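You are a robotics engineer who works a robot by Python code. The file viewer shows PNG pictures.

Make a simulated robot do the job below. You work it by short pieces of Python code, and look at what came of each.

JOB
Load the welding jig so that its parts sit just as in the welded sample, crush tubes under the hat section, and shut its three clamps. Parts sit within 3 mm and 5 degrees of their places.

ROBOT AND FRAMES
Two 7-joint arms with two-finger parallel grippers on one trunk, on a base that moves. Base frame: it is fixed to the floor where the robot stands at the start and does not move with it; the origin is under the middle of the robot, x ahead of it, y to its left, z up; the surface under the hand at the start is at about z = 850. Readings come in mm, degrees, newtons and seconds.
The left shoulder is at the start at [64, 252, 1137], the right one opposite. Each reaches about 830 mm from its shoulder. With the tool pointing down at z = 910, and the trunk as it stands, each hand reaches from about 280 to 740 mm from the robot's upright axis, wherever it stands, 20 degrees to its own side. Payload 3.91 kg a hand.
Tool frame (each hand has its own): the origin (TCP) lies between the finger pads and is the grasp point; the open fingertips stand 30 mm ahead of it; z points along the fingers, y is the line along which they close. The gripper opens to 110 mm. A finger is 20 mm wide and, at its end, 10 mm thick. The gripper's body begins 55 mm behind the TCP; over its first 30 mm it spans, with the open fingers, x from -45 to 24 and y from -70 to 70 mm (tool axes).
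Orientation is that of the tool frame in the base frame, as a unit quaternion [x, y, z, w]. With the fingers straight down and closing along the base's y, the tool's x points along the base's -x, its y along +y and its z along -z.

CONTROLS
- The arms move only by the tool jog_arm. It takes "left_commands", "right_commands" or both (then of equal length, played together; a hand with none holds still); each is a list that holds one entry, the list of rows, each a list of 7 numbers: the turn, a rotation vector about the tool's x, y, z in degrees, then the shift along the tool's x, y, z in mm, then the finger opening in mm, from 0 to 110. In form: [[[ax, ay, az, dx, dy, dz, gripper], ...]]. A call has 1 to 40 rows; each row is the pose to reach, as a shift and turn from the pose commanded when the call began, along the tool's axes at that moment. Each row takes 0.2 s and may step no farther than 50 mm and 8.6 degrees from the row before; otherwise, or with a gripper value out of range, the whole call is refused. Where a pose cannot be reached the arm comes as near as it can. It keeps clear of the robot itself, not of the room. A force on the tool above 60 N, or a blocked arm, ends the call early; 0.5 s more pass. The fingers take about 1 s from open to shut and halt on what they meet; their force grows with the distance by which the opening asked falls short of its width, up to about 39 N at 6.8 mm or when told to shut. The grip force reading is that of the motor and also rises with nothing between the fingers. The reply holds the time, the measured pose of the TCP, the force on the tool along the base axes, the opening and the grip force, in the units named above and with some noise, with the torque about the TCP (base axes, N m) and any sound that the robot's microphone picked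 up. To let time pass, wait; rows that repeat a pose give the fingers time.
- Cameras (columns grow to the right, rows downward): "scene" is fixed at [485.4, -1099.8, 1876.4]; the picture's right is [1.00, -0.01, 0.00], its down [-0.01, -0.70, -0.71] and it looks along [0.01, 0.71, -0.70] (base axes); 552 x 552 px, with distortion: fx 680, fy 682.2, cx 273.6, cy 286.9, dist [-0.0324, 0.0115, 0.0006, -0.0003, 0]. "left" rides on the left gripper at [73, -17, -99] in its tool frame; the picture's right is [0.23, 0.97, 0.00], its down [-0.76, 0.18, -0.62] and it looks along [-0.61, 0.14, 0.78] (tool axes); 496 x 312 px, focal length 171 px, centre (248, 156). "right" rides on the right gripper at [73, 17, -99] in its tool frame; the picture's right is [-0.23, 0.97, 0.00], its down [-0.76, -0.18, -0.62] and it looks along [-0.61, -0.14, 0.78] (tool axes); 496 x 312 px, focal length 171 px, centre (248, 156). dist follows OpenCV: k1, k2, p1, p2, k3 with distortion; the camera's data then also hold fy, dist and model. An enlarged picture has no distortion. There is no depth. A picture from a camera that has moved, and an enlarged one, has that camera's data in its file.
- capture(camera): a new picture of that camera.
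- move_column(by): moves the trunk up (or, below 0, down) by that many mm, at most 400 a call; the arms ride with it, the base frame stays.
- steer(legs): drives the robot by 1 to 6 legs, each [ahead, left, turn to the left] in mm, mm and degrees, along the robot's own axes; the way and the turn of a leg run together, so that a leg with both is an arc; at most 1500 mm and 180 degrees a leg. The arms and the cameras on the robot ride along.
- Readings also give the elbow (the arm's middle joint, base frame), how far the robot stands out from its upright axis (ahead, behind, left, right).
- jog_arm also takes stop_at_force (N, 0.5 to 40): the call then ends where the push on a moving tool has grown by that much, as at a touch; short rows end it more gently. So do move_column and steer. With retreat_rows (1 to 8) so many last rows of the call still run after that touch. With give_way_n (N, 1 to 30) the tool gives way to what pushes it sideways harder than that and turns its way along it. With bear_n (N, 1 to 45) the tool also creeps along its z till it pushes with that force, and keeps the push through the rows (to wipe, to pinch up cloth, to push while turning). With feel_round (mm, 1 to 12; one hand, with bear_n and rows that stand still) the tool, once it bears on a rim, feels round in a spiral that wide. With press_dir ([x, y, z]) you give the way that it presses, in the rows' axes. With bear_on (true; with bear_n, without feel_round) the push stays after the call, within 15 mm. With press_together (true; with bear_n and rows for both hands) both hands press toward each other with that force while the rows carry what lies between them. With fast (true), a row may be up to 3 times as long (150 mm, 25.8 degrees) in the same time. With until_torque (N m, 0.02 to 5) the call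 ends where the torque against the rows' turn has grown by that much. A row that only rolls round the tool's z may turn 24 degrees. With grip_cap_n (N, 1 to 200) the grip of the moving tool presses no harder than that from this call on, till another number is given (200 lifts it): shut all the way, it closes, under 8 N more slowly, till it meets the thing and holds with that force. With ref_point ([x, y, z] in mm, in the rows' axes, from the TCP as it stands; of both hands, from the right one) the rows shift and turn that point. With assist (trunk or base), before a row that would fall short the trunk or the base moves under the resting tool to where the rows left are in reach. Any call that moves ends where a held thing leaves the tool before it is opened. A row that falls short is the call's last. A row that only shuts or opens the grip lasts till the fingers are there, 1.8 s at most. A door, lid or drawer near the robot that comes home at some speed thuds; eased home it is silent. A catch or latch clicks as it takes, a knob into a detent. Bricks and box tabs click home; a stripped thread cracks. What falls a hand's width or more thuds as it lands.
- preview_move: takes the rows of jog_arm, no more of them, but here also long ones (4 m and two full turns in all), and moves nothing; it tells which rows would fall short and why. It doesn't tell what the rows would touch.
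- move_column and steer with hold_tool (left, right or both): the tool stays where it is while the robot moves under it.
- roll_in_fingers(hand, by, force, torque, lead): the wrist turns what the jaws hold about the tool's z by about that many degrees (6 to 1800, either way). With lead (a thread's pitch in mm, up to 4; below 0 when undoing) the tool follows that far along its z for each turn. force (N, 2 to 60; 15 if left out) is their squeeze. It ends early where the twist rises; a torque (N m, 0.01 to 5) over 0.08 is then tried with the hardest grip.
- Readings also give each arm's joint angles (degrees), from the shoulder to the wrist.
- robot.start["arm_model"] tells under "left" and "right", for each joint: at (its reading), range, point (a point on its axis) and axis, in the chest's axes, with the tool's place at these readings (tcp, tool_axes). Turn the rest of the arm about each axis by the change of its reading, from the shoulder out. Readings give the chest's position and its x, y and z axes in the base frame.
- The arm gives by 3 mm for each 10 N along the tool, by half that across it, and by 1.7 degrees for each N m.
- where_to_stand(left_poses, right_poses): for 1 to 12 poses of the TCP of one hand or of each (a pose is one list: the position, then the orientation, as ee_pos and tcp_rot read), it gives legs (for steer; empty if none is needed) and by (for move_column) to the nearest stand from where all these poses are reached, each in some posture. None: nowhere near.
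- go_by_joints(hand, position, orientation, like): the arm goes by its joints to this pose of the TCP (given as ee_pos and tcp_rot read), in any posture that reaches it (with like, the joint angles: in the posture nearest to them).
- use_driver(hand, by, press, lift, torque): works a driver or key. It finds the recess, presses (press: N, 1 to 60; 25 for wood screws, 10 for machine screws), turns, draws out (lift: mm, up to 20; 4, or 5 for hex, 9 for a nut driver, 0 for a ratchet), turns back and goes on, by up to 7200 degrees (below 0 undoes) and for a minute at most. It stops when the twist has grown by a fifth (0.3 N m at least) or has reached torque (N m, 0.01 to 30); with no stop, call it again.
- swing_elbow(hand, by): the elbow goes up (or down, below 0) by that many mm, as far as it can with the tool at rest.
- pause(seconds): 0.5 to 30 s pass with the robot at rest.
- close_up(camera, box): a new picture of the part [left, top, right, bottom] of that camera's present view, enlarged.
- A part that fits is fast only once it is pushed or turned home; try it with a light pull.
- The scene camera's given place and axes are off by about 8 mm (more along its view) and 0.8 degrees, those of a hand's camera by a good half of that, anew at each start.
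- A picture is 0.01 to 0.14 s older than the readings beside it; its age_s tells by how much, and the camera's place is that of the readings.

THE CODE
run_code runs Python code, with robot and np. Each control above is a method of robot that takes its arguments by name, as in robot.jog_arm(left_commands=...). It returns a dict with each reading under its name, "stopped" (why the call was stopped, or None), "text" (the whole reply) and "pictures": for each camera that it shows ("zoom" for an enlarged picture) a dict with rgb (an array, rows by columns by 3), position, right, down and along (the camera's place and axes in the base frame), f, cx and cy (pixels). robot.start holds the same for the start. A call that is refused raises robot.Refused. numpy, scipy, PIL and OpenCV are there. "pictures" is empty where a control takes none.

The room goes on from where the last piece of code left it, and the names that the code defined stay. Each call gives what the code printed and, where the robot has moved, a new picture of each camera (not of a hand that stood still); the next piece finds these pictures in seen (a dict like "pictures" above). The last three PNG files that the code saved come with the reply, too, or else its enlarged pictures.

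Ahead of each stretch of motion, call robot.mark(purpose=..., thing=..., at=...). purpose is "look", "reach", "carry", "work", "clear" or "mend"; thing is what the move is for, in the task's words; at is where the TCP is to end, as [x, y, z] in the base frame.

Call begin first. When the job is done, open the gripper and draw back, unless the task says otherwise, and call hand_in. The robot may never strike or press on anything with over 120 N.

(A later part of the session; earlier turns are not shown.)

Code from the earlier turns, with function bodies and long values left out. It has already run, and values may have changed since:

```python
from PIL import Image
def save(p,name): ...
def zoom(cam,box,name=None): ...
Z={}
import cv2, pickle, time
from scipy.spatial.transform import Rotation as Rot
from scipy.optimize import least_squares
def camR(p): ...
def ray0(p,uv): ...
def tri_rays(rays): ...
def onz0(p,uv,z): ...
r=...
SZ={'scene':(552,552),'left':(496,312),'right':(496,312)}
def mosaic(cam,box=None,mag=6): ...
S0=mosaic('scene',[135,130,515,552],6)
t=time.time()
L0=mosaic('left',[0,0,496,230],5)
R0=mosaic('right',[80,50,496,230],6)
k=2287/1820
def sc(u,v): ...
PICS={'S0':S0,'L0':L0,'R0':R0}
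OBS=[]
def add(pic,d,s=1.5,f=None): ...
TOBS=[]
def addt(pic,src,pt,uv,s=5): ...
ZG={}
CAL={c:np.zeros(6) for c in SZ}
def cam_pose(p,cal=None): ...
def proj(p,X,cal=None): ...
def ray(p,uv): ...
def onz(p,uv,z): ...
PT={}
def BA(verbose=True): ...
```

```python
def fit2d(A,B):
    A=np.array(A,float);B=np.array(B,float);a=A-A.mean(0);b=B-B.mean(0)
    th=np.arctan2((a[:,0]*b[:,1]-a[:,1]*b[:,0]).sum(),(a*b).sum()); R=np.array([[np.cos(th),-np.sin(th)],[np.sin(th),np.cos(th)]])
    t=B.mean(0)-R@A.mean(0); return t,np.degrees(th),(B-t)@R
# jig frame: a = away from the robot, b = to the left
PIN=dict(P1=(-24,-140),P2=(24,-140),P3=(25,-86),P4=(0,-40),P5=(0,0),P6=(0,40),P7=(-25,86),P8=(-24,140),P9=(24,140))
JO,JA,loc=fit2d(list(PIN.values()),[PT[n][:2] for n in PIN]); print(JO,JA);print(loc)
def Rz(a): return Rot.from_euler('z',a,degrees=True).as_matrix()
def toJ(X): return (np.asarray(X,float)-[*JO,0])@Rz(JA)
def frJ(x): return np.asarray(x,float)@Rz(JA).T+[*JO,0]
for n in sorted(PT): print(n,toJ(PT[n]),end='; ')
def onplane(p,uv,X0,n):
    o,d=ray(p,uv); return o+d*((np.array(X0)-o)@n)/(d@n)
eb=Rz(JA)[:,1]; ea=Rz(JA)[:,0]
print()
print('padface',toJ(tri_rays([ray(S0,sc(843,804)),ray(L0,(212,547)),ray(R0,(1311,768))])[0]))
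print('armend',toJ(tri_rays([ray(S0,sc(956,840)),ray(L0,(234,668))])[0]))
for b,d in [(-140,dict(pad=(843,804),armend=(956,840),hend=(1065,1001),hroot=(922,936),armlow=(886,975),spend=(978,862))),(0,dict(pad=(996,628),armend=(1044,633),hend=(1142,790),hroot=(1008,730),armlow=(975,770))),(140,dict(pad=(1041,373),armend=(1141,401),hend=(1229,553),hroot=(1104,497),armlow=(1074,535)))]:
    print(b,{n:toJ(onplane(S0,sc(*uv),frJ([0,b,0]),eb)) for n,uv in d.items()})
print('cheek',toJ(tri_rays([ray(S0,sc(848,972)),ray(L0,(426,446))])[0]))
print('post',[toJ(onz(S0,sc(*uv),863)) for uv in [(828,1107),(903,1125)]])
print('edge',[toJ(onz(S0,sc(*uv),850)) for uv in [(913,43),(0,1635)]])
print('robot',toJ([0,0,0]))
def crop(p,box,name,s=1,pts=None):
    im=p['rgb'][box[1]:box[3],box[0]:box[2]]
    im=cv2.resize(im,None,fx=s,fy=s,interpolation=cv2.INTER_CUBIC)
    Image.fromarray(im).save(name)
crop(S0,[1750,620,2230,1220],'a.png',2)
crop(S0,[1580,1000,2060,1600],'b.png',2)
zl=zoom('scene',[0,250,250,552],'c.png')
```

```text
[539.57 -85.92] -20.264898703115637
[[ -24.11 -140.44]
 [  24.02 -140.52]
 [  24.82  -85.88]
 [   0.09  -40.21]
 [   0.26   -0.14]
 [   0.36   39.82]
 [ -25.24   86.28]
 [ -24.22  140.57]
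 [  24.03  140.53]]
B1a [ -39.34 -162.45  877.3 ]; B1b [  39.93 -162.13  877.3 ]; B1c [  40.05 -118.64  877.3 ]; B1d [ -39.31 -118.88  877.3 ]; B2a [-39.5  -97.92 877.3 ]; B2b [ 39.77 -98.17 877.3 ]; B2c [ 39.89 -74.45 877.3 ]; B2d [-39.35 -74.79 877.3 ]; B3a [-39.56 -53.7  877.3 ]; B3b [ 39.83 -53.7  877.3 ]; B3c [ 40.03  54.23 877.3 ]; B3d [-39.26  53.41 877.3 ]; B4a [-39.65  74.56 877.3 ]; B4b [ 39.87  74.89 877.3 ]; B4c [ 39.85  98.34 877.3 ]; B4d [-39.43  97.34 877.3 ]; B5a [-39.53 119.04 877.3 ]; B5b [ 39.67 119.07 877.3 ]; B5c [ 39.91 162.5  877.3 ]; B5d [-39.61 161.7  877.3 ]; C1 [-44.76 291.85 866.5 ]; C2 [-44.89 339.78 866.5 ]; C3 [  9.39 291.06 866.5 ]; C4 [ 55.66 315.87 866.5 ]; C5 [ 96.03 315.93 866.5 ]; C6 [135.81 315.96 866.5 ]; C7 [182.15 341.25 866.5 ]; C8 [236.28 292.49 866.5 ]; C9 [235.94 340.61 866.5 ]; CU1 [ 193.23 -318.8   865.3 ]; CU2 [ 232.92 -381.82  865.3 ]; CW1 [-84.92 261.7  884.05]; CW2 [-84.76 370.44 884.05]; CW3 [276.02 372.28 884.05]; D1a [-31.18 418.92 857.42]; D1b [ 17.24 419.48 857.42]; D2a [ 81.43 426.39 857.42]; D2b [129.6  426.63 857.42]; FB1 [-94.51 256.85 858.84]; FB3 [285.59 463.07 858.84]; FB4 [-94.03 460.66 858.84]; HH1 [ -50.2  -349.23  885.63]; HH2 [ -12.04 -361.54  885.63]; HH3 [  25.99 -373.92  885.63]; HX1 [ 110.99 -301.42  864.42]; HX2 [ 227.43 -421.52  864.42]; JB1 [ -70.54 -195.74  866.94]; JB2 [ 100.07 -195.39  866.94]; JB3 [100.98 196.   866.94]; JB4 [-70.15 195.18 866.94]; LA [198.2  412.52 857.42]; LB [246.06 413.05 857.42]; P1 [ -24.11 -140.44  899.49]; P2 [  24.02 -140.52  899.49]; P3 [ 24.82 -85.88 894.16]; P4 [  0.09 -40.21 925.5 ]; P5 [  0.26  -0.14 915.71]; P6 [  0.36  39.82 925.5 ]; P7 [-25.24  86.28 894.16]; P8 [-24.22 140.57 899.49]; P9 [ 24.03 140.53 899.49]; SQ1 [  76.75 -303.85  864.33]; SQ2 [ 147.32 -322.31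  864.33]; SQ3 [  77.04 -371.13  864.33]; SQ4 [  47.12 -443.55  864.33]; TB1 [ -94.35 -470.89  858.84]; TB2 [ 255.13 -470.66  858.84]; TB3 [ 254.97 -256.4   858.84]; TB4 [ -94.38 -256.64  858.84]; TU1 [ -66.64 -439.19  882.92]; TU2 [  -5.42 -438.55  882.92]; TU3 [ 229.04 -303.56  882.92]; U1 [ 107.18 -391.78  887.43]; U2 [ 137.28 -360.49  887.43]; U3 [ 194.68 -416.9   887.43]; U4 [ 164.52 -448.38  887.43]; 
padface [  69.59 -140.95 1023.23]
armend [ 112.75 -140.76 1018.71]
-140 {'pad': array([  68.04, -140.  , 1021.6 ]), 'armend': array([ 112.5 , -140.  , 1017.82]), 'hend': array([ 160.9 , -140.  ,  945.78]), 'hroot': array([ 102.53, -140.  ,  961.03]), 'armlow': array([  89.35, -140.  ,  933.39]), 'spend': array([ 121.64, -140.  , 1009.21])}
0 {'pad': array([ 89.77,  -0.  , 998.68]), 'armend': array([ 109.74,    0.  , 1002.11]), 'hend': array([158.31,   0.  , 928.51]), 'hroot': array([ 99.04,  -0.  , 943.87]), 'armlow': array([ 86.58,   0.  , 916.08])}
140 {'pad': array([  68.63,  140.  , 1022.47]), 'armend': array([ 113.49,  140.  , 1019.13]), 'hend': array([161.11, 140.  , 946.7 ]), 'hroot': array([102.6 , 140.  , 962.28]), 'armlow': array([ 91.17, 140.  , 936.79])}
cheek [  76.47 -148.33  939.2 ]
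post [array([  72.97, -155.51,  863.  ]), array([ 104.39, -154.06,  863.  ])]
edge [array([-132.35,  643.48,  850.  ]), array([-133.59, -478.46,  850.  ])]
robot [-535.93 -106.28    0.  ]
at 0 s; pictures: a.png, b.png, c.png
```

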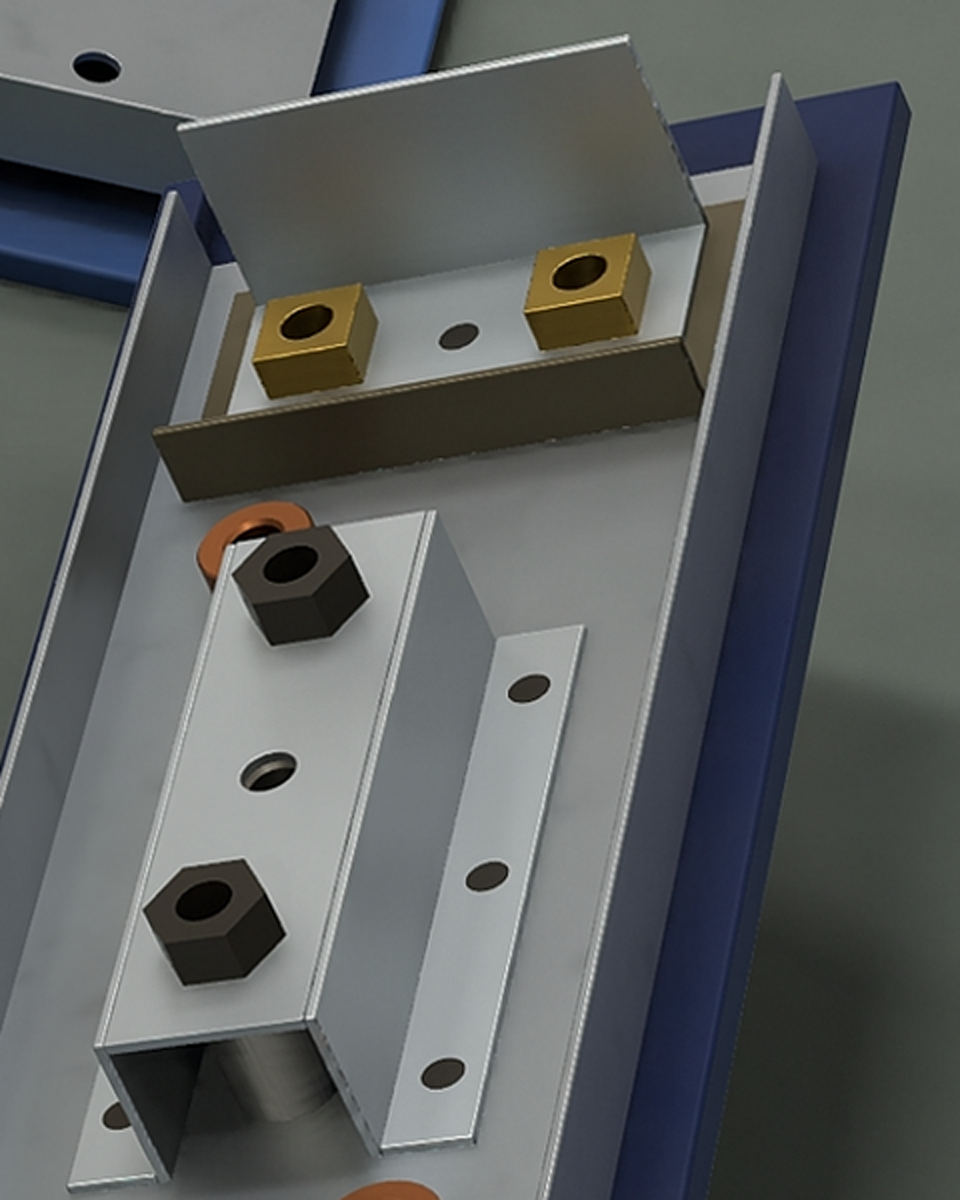

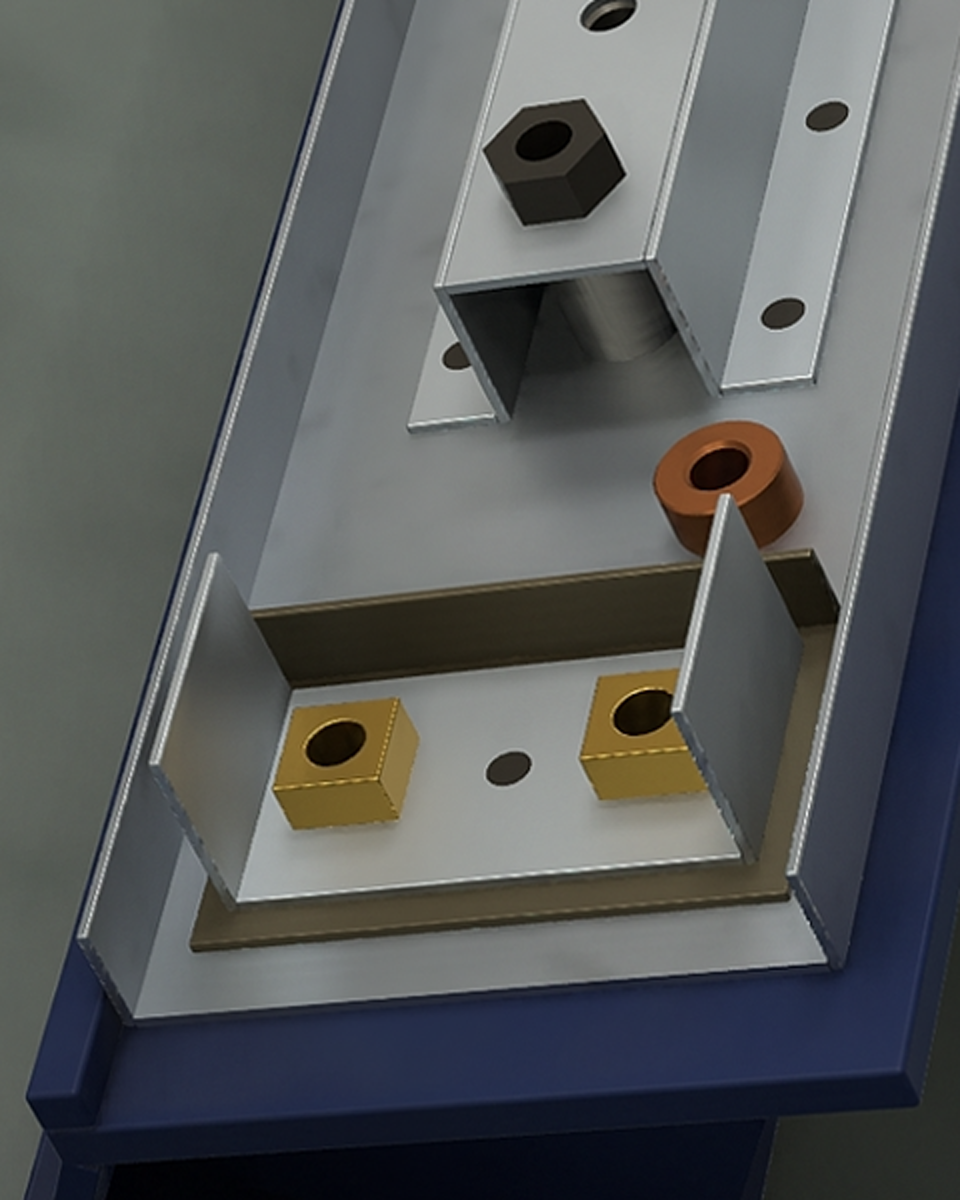

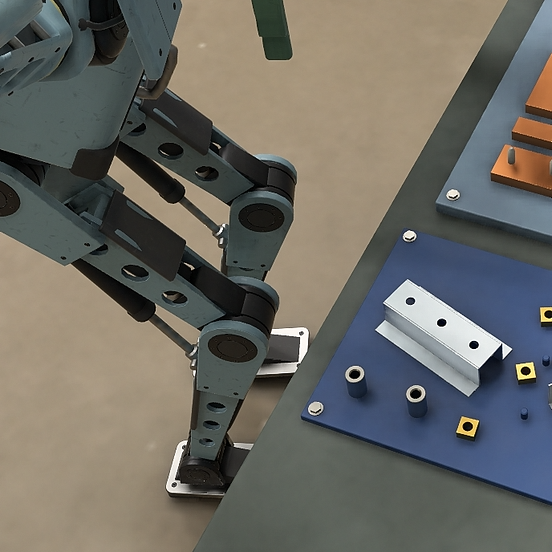

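```python
for kk in Z: Z[kk]['cam']={'L':'left','R':'right'}.get(kk[0],'scene')
def oJ(p,uv,z): return toJ(onz(p,uv,z))
def onb(p,uv,b): return toJ(onplane(p,uv,frJ([0,b,0]),eb))
def ona(p,uv,a): return toJ(onplane(p,uv,frJ([a,0,0]),ea))
A=[oJ(Z['f3'],uv,857.4) for uv in [(228,194),(420,235),(255.5,229.5),(372,254)]];print('L base, holes',A)
print('L top',[onb(Z['f3'],uv,A[0][1]+.7) for uv in [(242,114),(438,153)]])
A=[oJ(Z['f2'],uv,857.4) for uv in [(252,136),(464,179),(287.5,183),(399.5,206)]];print('D2',A)
print('lip',[ona(Z['f2'],(223,183),A[0][0]),ona(Z['f2'],(442,228),A[1][0])])
print('lip L0',oJ(L0,(1592,902),857.4),oJ(L0,(1640,913),857.4),toJ(tri_rays([ray(L0,(1589,887)),ray(Z['f2'],(223,183))])[0]))
def toolpt(p,uv,ax,val):
    R=Rot.from_quat(p['q']).as_matrix(); n=R[:,ax]; X=onplane(p,uv,p['ee']+n*val,n); return (X-p['ee'])@R
print('finger outline R0',np.array([toolpt(R0,uv,0,10) for uv in [(1366,360),(1390,352),(1420,348),(1445,355),(1470,385),(1500,430),(1525,441),(1565,441),(1590,465),(1680,560),(1800,695),(1630,745)]]))
print('finger outline L0',np.array([toolpt(L0,uv,0,10) for uv in [(897,492),(870,485),(845,483),(815,493),(785,522),(760,555),(735,559),(695,559),(600,645),(445,770),(560,825)]]))
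print('body',np.array([toolpt(L0,uv,0,22) for uv in [(460,811),(115,1108),(2055,1043)]]),np.array([toolpt(R0,uv,0,22) for uv in [(1735,736),(1955,1003),(210,980)]]))
print('body from scene',np.array([toolpt(dict(S0,ee=L0['ee'],q=L0['q']),sc(*uv),1,y) for uv,y in [((767,95),-20),((712,165),-60),((590,165),-60),((445,30),-30)]]))
zg=zoom('scene',[205,40,315,210],'a.png')
zg2=zoom('scene',[70,110,200,290],'b.png')
crop(S0,[1130,280,2000,560],'c.png',2)
```

```text
L base, holes [array([182.71, 433.15, 857.4 ]), array([262.47, 432.6 , 857.4 ]), array([198.06, 413.1 , 857.4 ]), array([246.04, 413.16, 857.4 ])]
L top [array([182.16, 433.85, 897.63]), array([261.99, 433.85, 898.12])]
D2 [array([ 60.14, 453.53, 857.4 ]), array([151.43, 454.22, 857.4 ]), array([ 82.19, 426.06, 857.4 ]), array([129.94, 426.41, 857.4 ])]
lip [array([ 60.14, 396.94, 872.12]), array([151.43, 402.24, 868.76])]
lip L0 [ 67.56 413.98 857.4 ] [ 58.28 446.66 857.4 ] [ 58.14 400.62 864.56]
finger outline R0 [[ 10.    55.88  28.68]
 [ 10.    59.27  29.49]
 [ 10.    62.97  28.81]
 [ 10.    65.08  25.42]
 [ 10.    65.08  16.4 ]
 [ 10.    64.37   4.84]
 [ 10.    65.86   1.54]
 [ 10.    69.49  -0.04]
 [ 10.    69.76  -5.51]
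 [ 10.    69.99 -23.4 ]
 [ 10.    69.73 -42.01]
 [ 10.    56.02 -44.31]]
finger outline L0 [[ 10.   -55.68  30.83]
 [ 10.   -59.6   31.32]
 [ 10.   -62.7   30.24]
 [ 10.   -64.87  24.95]
 [ 10.   -64.76  14.61]
 [ 10.   -63.8    4.87]
 [ 10.   -65.73   2.79]
 [ 10.   -69.33   1.05]
 [ 10.   -68.85 -18.69]
 [ 10.   -69.4  -38.7 ]
 [ 10.   -58.81 -42.69]]
body [[ 22.   -54.97 -53.84]
 [ 22.   -55.65 -72.84]
 [ 22.    56.26 -53.71]] [[ 22.    55.68 -55.18]
 [ 22.    55.91 -73.9 ]
 [ 22.   -55.03 -55.43]]
body from scene [[-45.29 -20.   -62.5 ]
 [-23.21 -60.   -57.33]
 [ 23.22 -60.   -57.61]
 [ 77.65 -30.   -98.33]]
at 0 s; pictures: a.png, b.png, c.png
```

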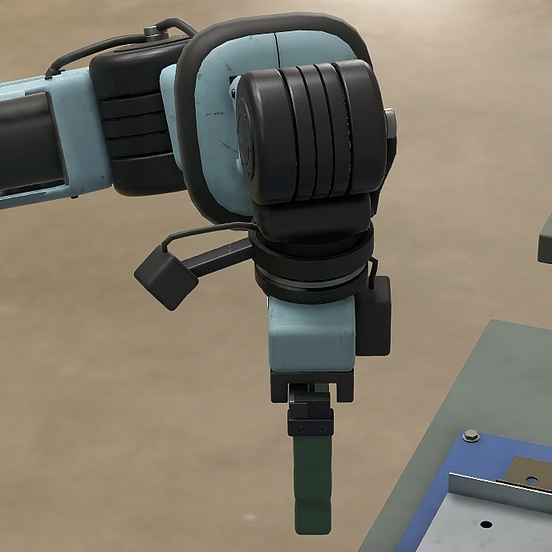

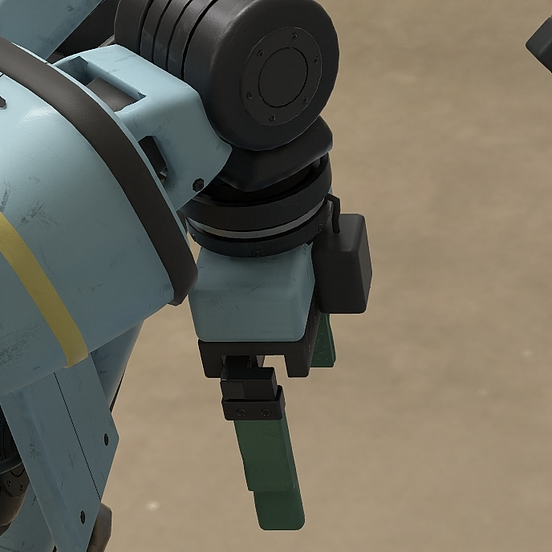

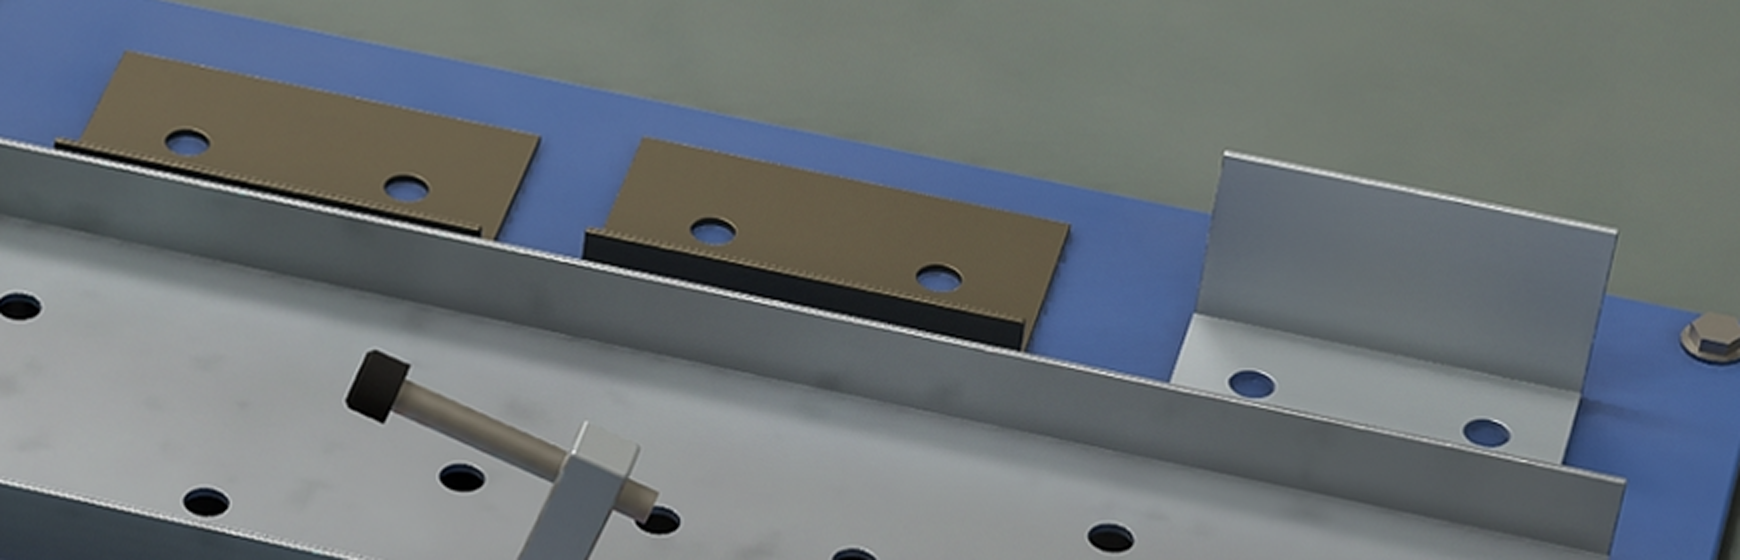

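```python
RD=np.diag([-1.,1,-1])
def ori(yaw,lean=0,roll=0): return Rz(JA+yaw)@RD@Rot.from_euler('y',-lean,degrees=True).as_matrix()@Rot.from_euler('x',roll,degrees=True).as_matrix()
def tip(x,yaw,lean=0,roll=0):
    R=ori(yaw,lean,roll); return (frJ(x)-30*R[:,2],R)
def pl(P): return [float(v) for v in list(P[0])+list(Rot.from_matrix(P[1]).as_quat())]
LP=[tip([96,262,868],0),tip([-54,0,880],-90),tip([-54,0,950],-90),tip([-7,392,859],180),tip([106,399,859],0),tip([0,-113,882],0),tip([0,113,882],0),tip([222,434,875],0,10)]
RP=[tip([229,-304,865],0,10),tip([227,-421,857],0,10),tip([-66,-439,865],0),tip([24,140,885],90,18),tip([-24,140,885],90),tip([-24,-140,885],0),tip([0,40,912],0)]
print(robot.where_to_stand(left_poses=[pl(p) for p in LP],right_poses=[pl(p) for p in RP])['text'])
S=dict(robot.start['pictures']['scene'],cam='scene')
print(onplane(S,(147,372),[0,-110,0],np.array([0,1,0])),onplane(S,(146,347),[0,110,0],np.array([0,1,0])),onplane(S,(85,270),[0,0,0],np.array([0,1,0])))
print(frJ([-395,0,0]))
```

```text
legs: [[300.0, 0.0, 0.0], [0.0, 0.0, -15.0]]
by: 100.0
[ 195.13 -110.    650.34] [142.12 110.   482.99] [ 73.35   0.   869.63]
[169.02  50.89   0.  ]
at 0 s; pictures: scene
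```

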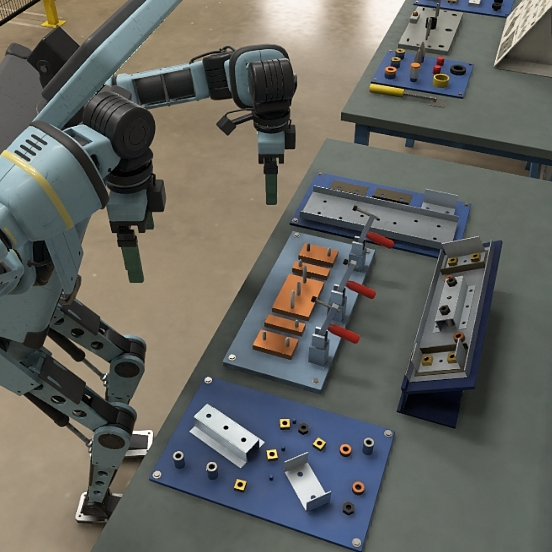

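```python
AM=robot.start['arm_model']
def rodr(w,t):
    K=np.array([[0,-w[2],w[1]],[w[2],0,-w[0]],[-w[1],w[0],0]]); return np.eye(3)+np.sin(t)*K+(1-np.cos(t))*K@K
KM={h:dict(ax=np.array(m['axis'])/np.linalg.norm(m['axis'],axis=1)[:,None],pt=np.array(m['point']),at=np.array(m['at']),rg=np.array(m['range']),tcp=np.array(m['tcp']),R=Rot.from_matrix(np.array(m['tool_axes']).T).as_matrix()) for h,m in AM.items()}
def fk(h,q,chest,jac=False):
    m=KM[h];R=chest[1].copy();t=chest[0].copy();W=[];Pp=[]
    for i in range(7):
        W.append(R@m['ax'][i]);Pp.append(R@m['pt'][i]+t)
        Ri=rodr(m['ax'][i],np.radians(q[i]-m['at'][i])); t=t+R@(m['pt'][i]-Ri@m['pt'][i]); R=R@Ri
    p=R@m['tcp']+t; Rt=R@m['R']
    if jac:
        W=np.array(W);Pp=np.array(Pp); return p,Rt,np.vstack([np.cross(W,p-Pp).T,200*W.T]),Pp
    return p,Rt
def ik(h,P,q0,chest,it=40,center=0.05):
    m=KM[h];q=np.array(q0,float);mid=m['rg'].mean(1);half=(m['rg'][:,1]-m['rg'][:,0])/2
    for i in range(it):
        p,R,J,_=fk(h,q,chest,True); e=np.r_[P[0]-p,200*Rot.from_matrix(P[1]@R.T).as_rotvec()]
        n=np.linalg.norm(e)
        if n>60:e*=60/n
        s=(q-mid)/half; w=np.maximum(1-s**8,0.02)
        Jw=J*w; Ji=(w[:,None]*Jw.T)@np.linalg.inv(Jw@Jw.T+100*np.eye(6))
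        dq=Ji@e+(np.eye(7)-Ji@J)@(-center*(s**5+0.1*s))*(i<it-4)
        q=np.clip(q+np.degrees(dq),m['rg'][:,0]+1,m['rg'][:,1]-1)
    p,R=fk(h,q,chest); return q,np.linalg.norm(P[0]-p),np.degrees(Rot.from_matrix(P[1]@R.T).magnitude())
def chest_of(r): return (np.array(r['chest position'],float),Rot.from_matrix(np.array(r['chest axes']).T).as_matrix())
C0=chest_of(robot.start)
print(fk('left',robot.start['left_joint angles'],C0,True)[3])
def chest_at(a,b,hd=0,dz=0): return (frJ([a,b,dz])+Rz(JA+hd)@C0[0],Rz(JA+hd)@C0[1])
for st in [(-395,0),(-360,0)]:
    print(st)
    for h,L in (('left',LP),('right',RP)):
        q=robot.start[h+'_joint angles']
        for P in L:
            q,e,ea_=ik(h,P,q,chest_at(*st),80); print(h,toJ(P[0]),q.round(0),round(e,1),round(ea_,1),'elbow',toJ(fk(h,q,chest_at(*st),True)[3][3]).round(0))
```

```text
[[  63.36  182.3  1137.49]
 [  63.36  252.3  1137.49]
 [ 161.47  264.85 1151.31]
 [ 392.24  266.38 1195.02]
 [ 441.09  186.08 1236.5 ]
 [ 483.65   -0.9  1319.34]
 [ 483.6    -1.06 1264.38]]
(-395, 0)
left [ 96. 262. 898.] [106.  52. -84. 107.  83. -89.  55.] 0.0 0.0 elbow [-106.  495. 1097.]
left [-54.   0. 910.] [116.  14. -96. 119.  86. -85.  15.] 0.0 0.0 elbow [  -1.  303. 1129.]
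left [-54.   0. 980.] [125.  14. -92. 119.  98. -86.  15.] 0.0 0.0 elbow [  -5.  304. 1186.]
left [ -7. 392. 889.] [ 100.   81.  -83.  123.   83.  -84. -137.] 0.0 0.0 elbow [-252.  576. 1118.]
left [106. 399. 889.] [100.  65. -77.  98.  82. -88.  33.] 0.0 0.0 elbow [-168.  540. 1094.]
left [   0. -113.  912.] [114.  -5. -93.  90.  87. -87.  95.] 0.0 0.0 elbow [  -3.  195. 1119.]
left [  0. 113. 912.] [115.  35. -94. 122.  86. -86.  88.] 0.0 0.0 elbow [ -42.  418. 1124.]
left [216.79 434.   904.54] [105.  54. -79.  74.  80. -80.  19.] 0.0 0.0 elbow [-117.  505. 1098.]
right [ 223.79 -304.    894.54] [ -50.  140.   58.   80.  -82.   61. -142.] 0.0 0.0 elbow [ -64. -446. 1183.]
right [ 221.79 -421.    886.54] [ -49.  132.   54.   73.  -76.   59. -160.] 0.0 0.0 elbow [ -95. -484. 1177.]
right [ -66. -439.  895.] [ -19.   81.   39.  129.  -99.   88. -147.] 0.0 0.0 elbow [-338. -584. 1099.]
right [ 24.   130.73 913.53] [ -65.  146.   85.  109.  -99.   64. -169.] 207.7 24.0 elbow [ -39. -413. 1126.]
right [-24. 140. 915.] [ -65.  146.   87.  114.  -96.   82. -158.] 254.9 32.3 elbow [ -39. -413. 1127.]
right [ -24. -140.  915.] [-50. 142.  70. 129. -90.  74. -91.] 0.0 0.0 elbow [ -57. -435. 1189.]
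right [  0.  40. 942.] [-64. 146.  90. 114. -92.  86. -80.] 152.1 20.1 elbow [ -39. -413. 1134.]
(-360, 0)
left [ 96. 262. 898.] [105.  56. -84. 115.  82. -89.  59.] 0.0 0.0 elbow [ -88.  510. 1096.]
left [-54.   0. 910.] [116.  12. -97. 124.  86. -84.  22.] 0.0 0.0 elbow [  35.  294. 1132.]
left [-54.   0. 980.] [126.  13. -91. 125.  98. -85.  21.] 0.0 0.0 elbow [  30.  296. 1191.]
left [ -7. 392. 889.] [  98.   86.  -82.  130.   82.  -82. -136.] 0.0 0.0 elbow [-246.  582. 1124.]
left [106. 399. 889.] [ 96.  70. -75. 106.  82. -88.  36.] 0.0 0.0 elbow [-160.  554. 1095.]
left [   0. -113.  912.] [114.  -5. -94.  96.  87. -87. 102.] 0.0 0.0 elbow [  32.  193. 1121.]
left [  0. 113. 912.] [115.  35. -95. 129.  85. -86.  94.] 0.0 0.0 elbow [  -8.  421. 1126.]
left [216.79 434.   904.54] [104.  60. -79.  84.  80. -80.  24.] 0.0 0.0 elbow [-110.  527. 1101.]
right [ 223.79 -304.    894.54] [ -45.  137.   52.   91.  -83.   58. -137.] 0.0 0.0 elbow [ -45. -462. 1202.]
right [ 221.79 -421.    886.54] [ -43.  128.   46.   83.  -78.   56. -155.] 0.0 0.0 elbow [ -83. -502. 1196.]
right [ -66. -439.  895.] [ -29.   74.   50.  135. -101.   91. -148.] 0.0 0.0 elbow [-341. -579. 1084.]
right [ 24.   130.73 913.53] [ -65.  146.   85.  115. -101.   64. -164.] 201.5 23.6 elbow [  -4. -413. 1126.]
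right [-24. 140. 915.] [ -65.  146.   87.  119.  -97.   82. -152.] 250.9 33.1 elbow [  -4. -413. 1127.]
right [ -24. -140.  915.] [-50. 142.  69. 136. -92.  74. -84.] 0.0 0.0 elbow [ -23. -436. 1191.]
right [  0.  40. 942.] [-64. 146.  90. 120. -92.  86. -74.] 147.0 20.4 elbow [  -4. -413. 1133.]
at 0 s; pictures: none, as the robot has not moved
```

```python
robot.mark(purpose='reach',thing='channel (base part) for the welding jig',at=[float(v) for v in frJ([88,0,1128])])
r=robot.steer(legs=[[160,80,-20.2]]); print(r['text']); LAST=r
for h in ('left','right'):
    if h in r['pictures']:
        p=r['pictures'][h]; print(p['position'],p['along'].tolist(),p['age_s'])
```

```text
time_s: 1.9
left_ee_pos: [631.9, -112.1, 1128.2]
left_tcp_rot: [0.169, 0.986, 0.0, 0.0]
left_contact_force: [-0.1, -0.5, 0.1]
left_ft_torque: [0.01, 0.01, -0.02]
left_opening: 109.8
left_finger_force: 0.1
left_joint angles: [124.8, 7.2, -68.4, 81.8, 95.2, -113.3, 77.3]
left_elbow: [634.5, 170.2, 1194.4]
right_ee_pos: [340.1, -347.7, 1233.2]
right_tcp_rot: [0.171, 0.985, 0.0, 0.0]
right_contact_force: [0.2, 0.0, 0.9]
right_ft_torque: [0.0, 0.02, 0.02]
right_opening: 110.1
right_finger_force: 0.0
right_joint angles: [30.2, 121.9, 38.9, 120.3, -39.8, 103.4, -132.6]
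right_elbow: [70.0, -466.2, 1328.0]
trunk travel left (down, up): [-400.0, 114.0]
robot x, y, heading: [177.3, 50.7, -19.4]
stands out: [530.0, 290.0, 338.0, 604.0]
chest position: [218.9, 35.4, 1145.5]
chest axes: [[0.8413, -0.2981, -0.451], [0.3339, 0.9426, -0.0002], [0.4252, -0.1504, 0.8925]]
at 2 s; pictures: scene, right, left
```

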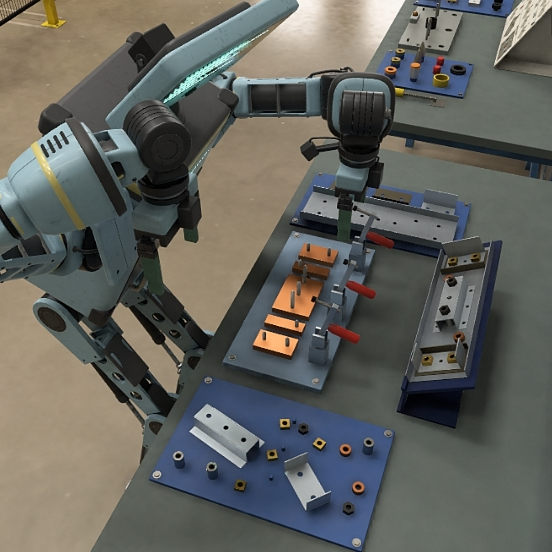

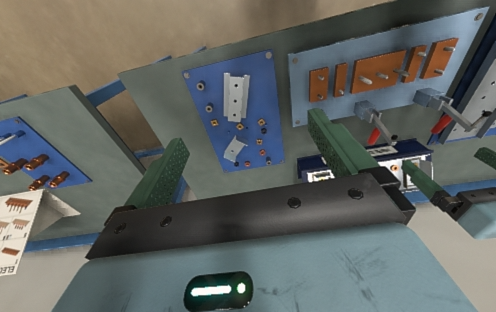

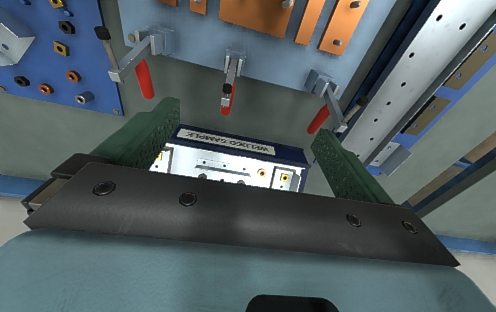

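```python
L1=mosaic('left',[0,0,496,200],5); R1=mosaic('right',[170,0,496,200],6)
for p,h in((L1,'left'),(R1,'right')):
    p['ee']=np.array(LAST[h+'_ee_pos']);p['q']=np.array(LAST[h+'_tcp_rot'])
PICS.update(L1=L1,R1=R1)
for n in ['L0','L1','R0','R1']:
    p=PICS[n];R=Rot.from_quat(p['q']).as_matrix(); print(n,(p['position']-p['ee'])@R,np.degrees(Rot.from_matrix(R.T@camR(p)).as_rotvec()))
for h in ('left','right'):
    print(fk(h,LAST[h+'_joint angles'],chest_of(LAST))[0],seen[h]['position'])
def overlay(p,name,pts=None,box=None,s=1,lab=True):
    pts=PT if pts is None else pts
    if box is None: box=[0,0,p['rgb'].shape[1],p['rgb'].shape[0]]
    im=np.ascontiguousarray(p['rgb'][box[1]:box[3],box[0]:box[2]]).copy()
    if s!=1: im=cv2.resize(im,None,fx=s,fy=s,interpolation=cv2.INTER_CUBIC)
    o,R=cam_pose(p)
    for n,X in pts.items():
        if (X-o)@R[:,2]<10: continue
        u,v=(proj(p,X)-box[:2]+.5)*s-.5
        if 0<=u<im.shape[1] and 0<=v<im.shape[0]:
            cv2.circle(im,(int(round(u*16)),int(round(v*16))),24,(255,0,255),-1,cv2.LINE_AA,4)
            if lab: cv2.putText(im,str(n),(int(u)+8,int(v)-8),0,.45,(0,255,0),1,cv2.LINE_AA)
    Image.fromarray(im).save(name)
overlay(L1,'a.png');overlay(R1,'b.png')
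```

```text
L0 [  73.77  -17.41 -100.9 ] [-32.43 -25.84  73.91]
L1 [ 74.6 -18.5 -99.9] [-32.38 -25.74  73.73]
R0 [ 74.1   17.9  -99.06] [-27.24 -34.63  98.75]
R1 [ 73.81  16.59 -99.3 ] [-27.39 -34.49  98.61]
[ 631.37 -112.31 1128.12] [ 555.4 -104.7 1228.1]
[ 340.48 -349.04 1233.43] [ 276.2 -307.2 1332.5]
at 2 s; pictures: b.png
```

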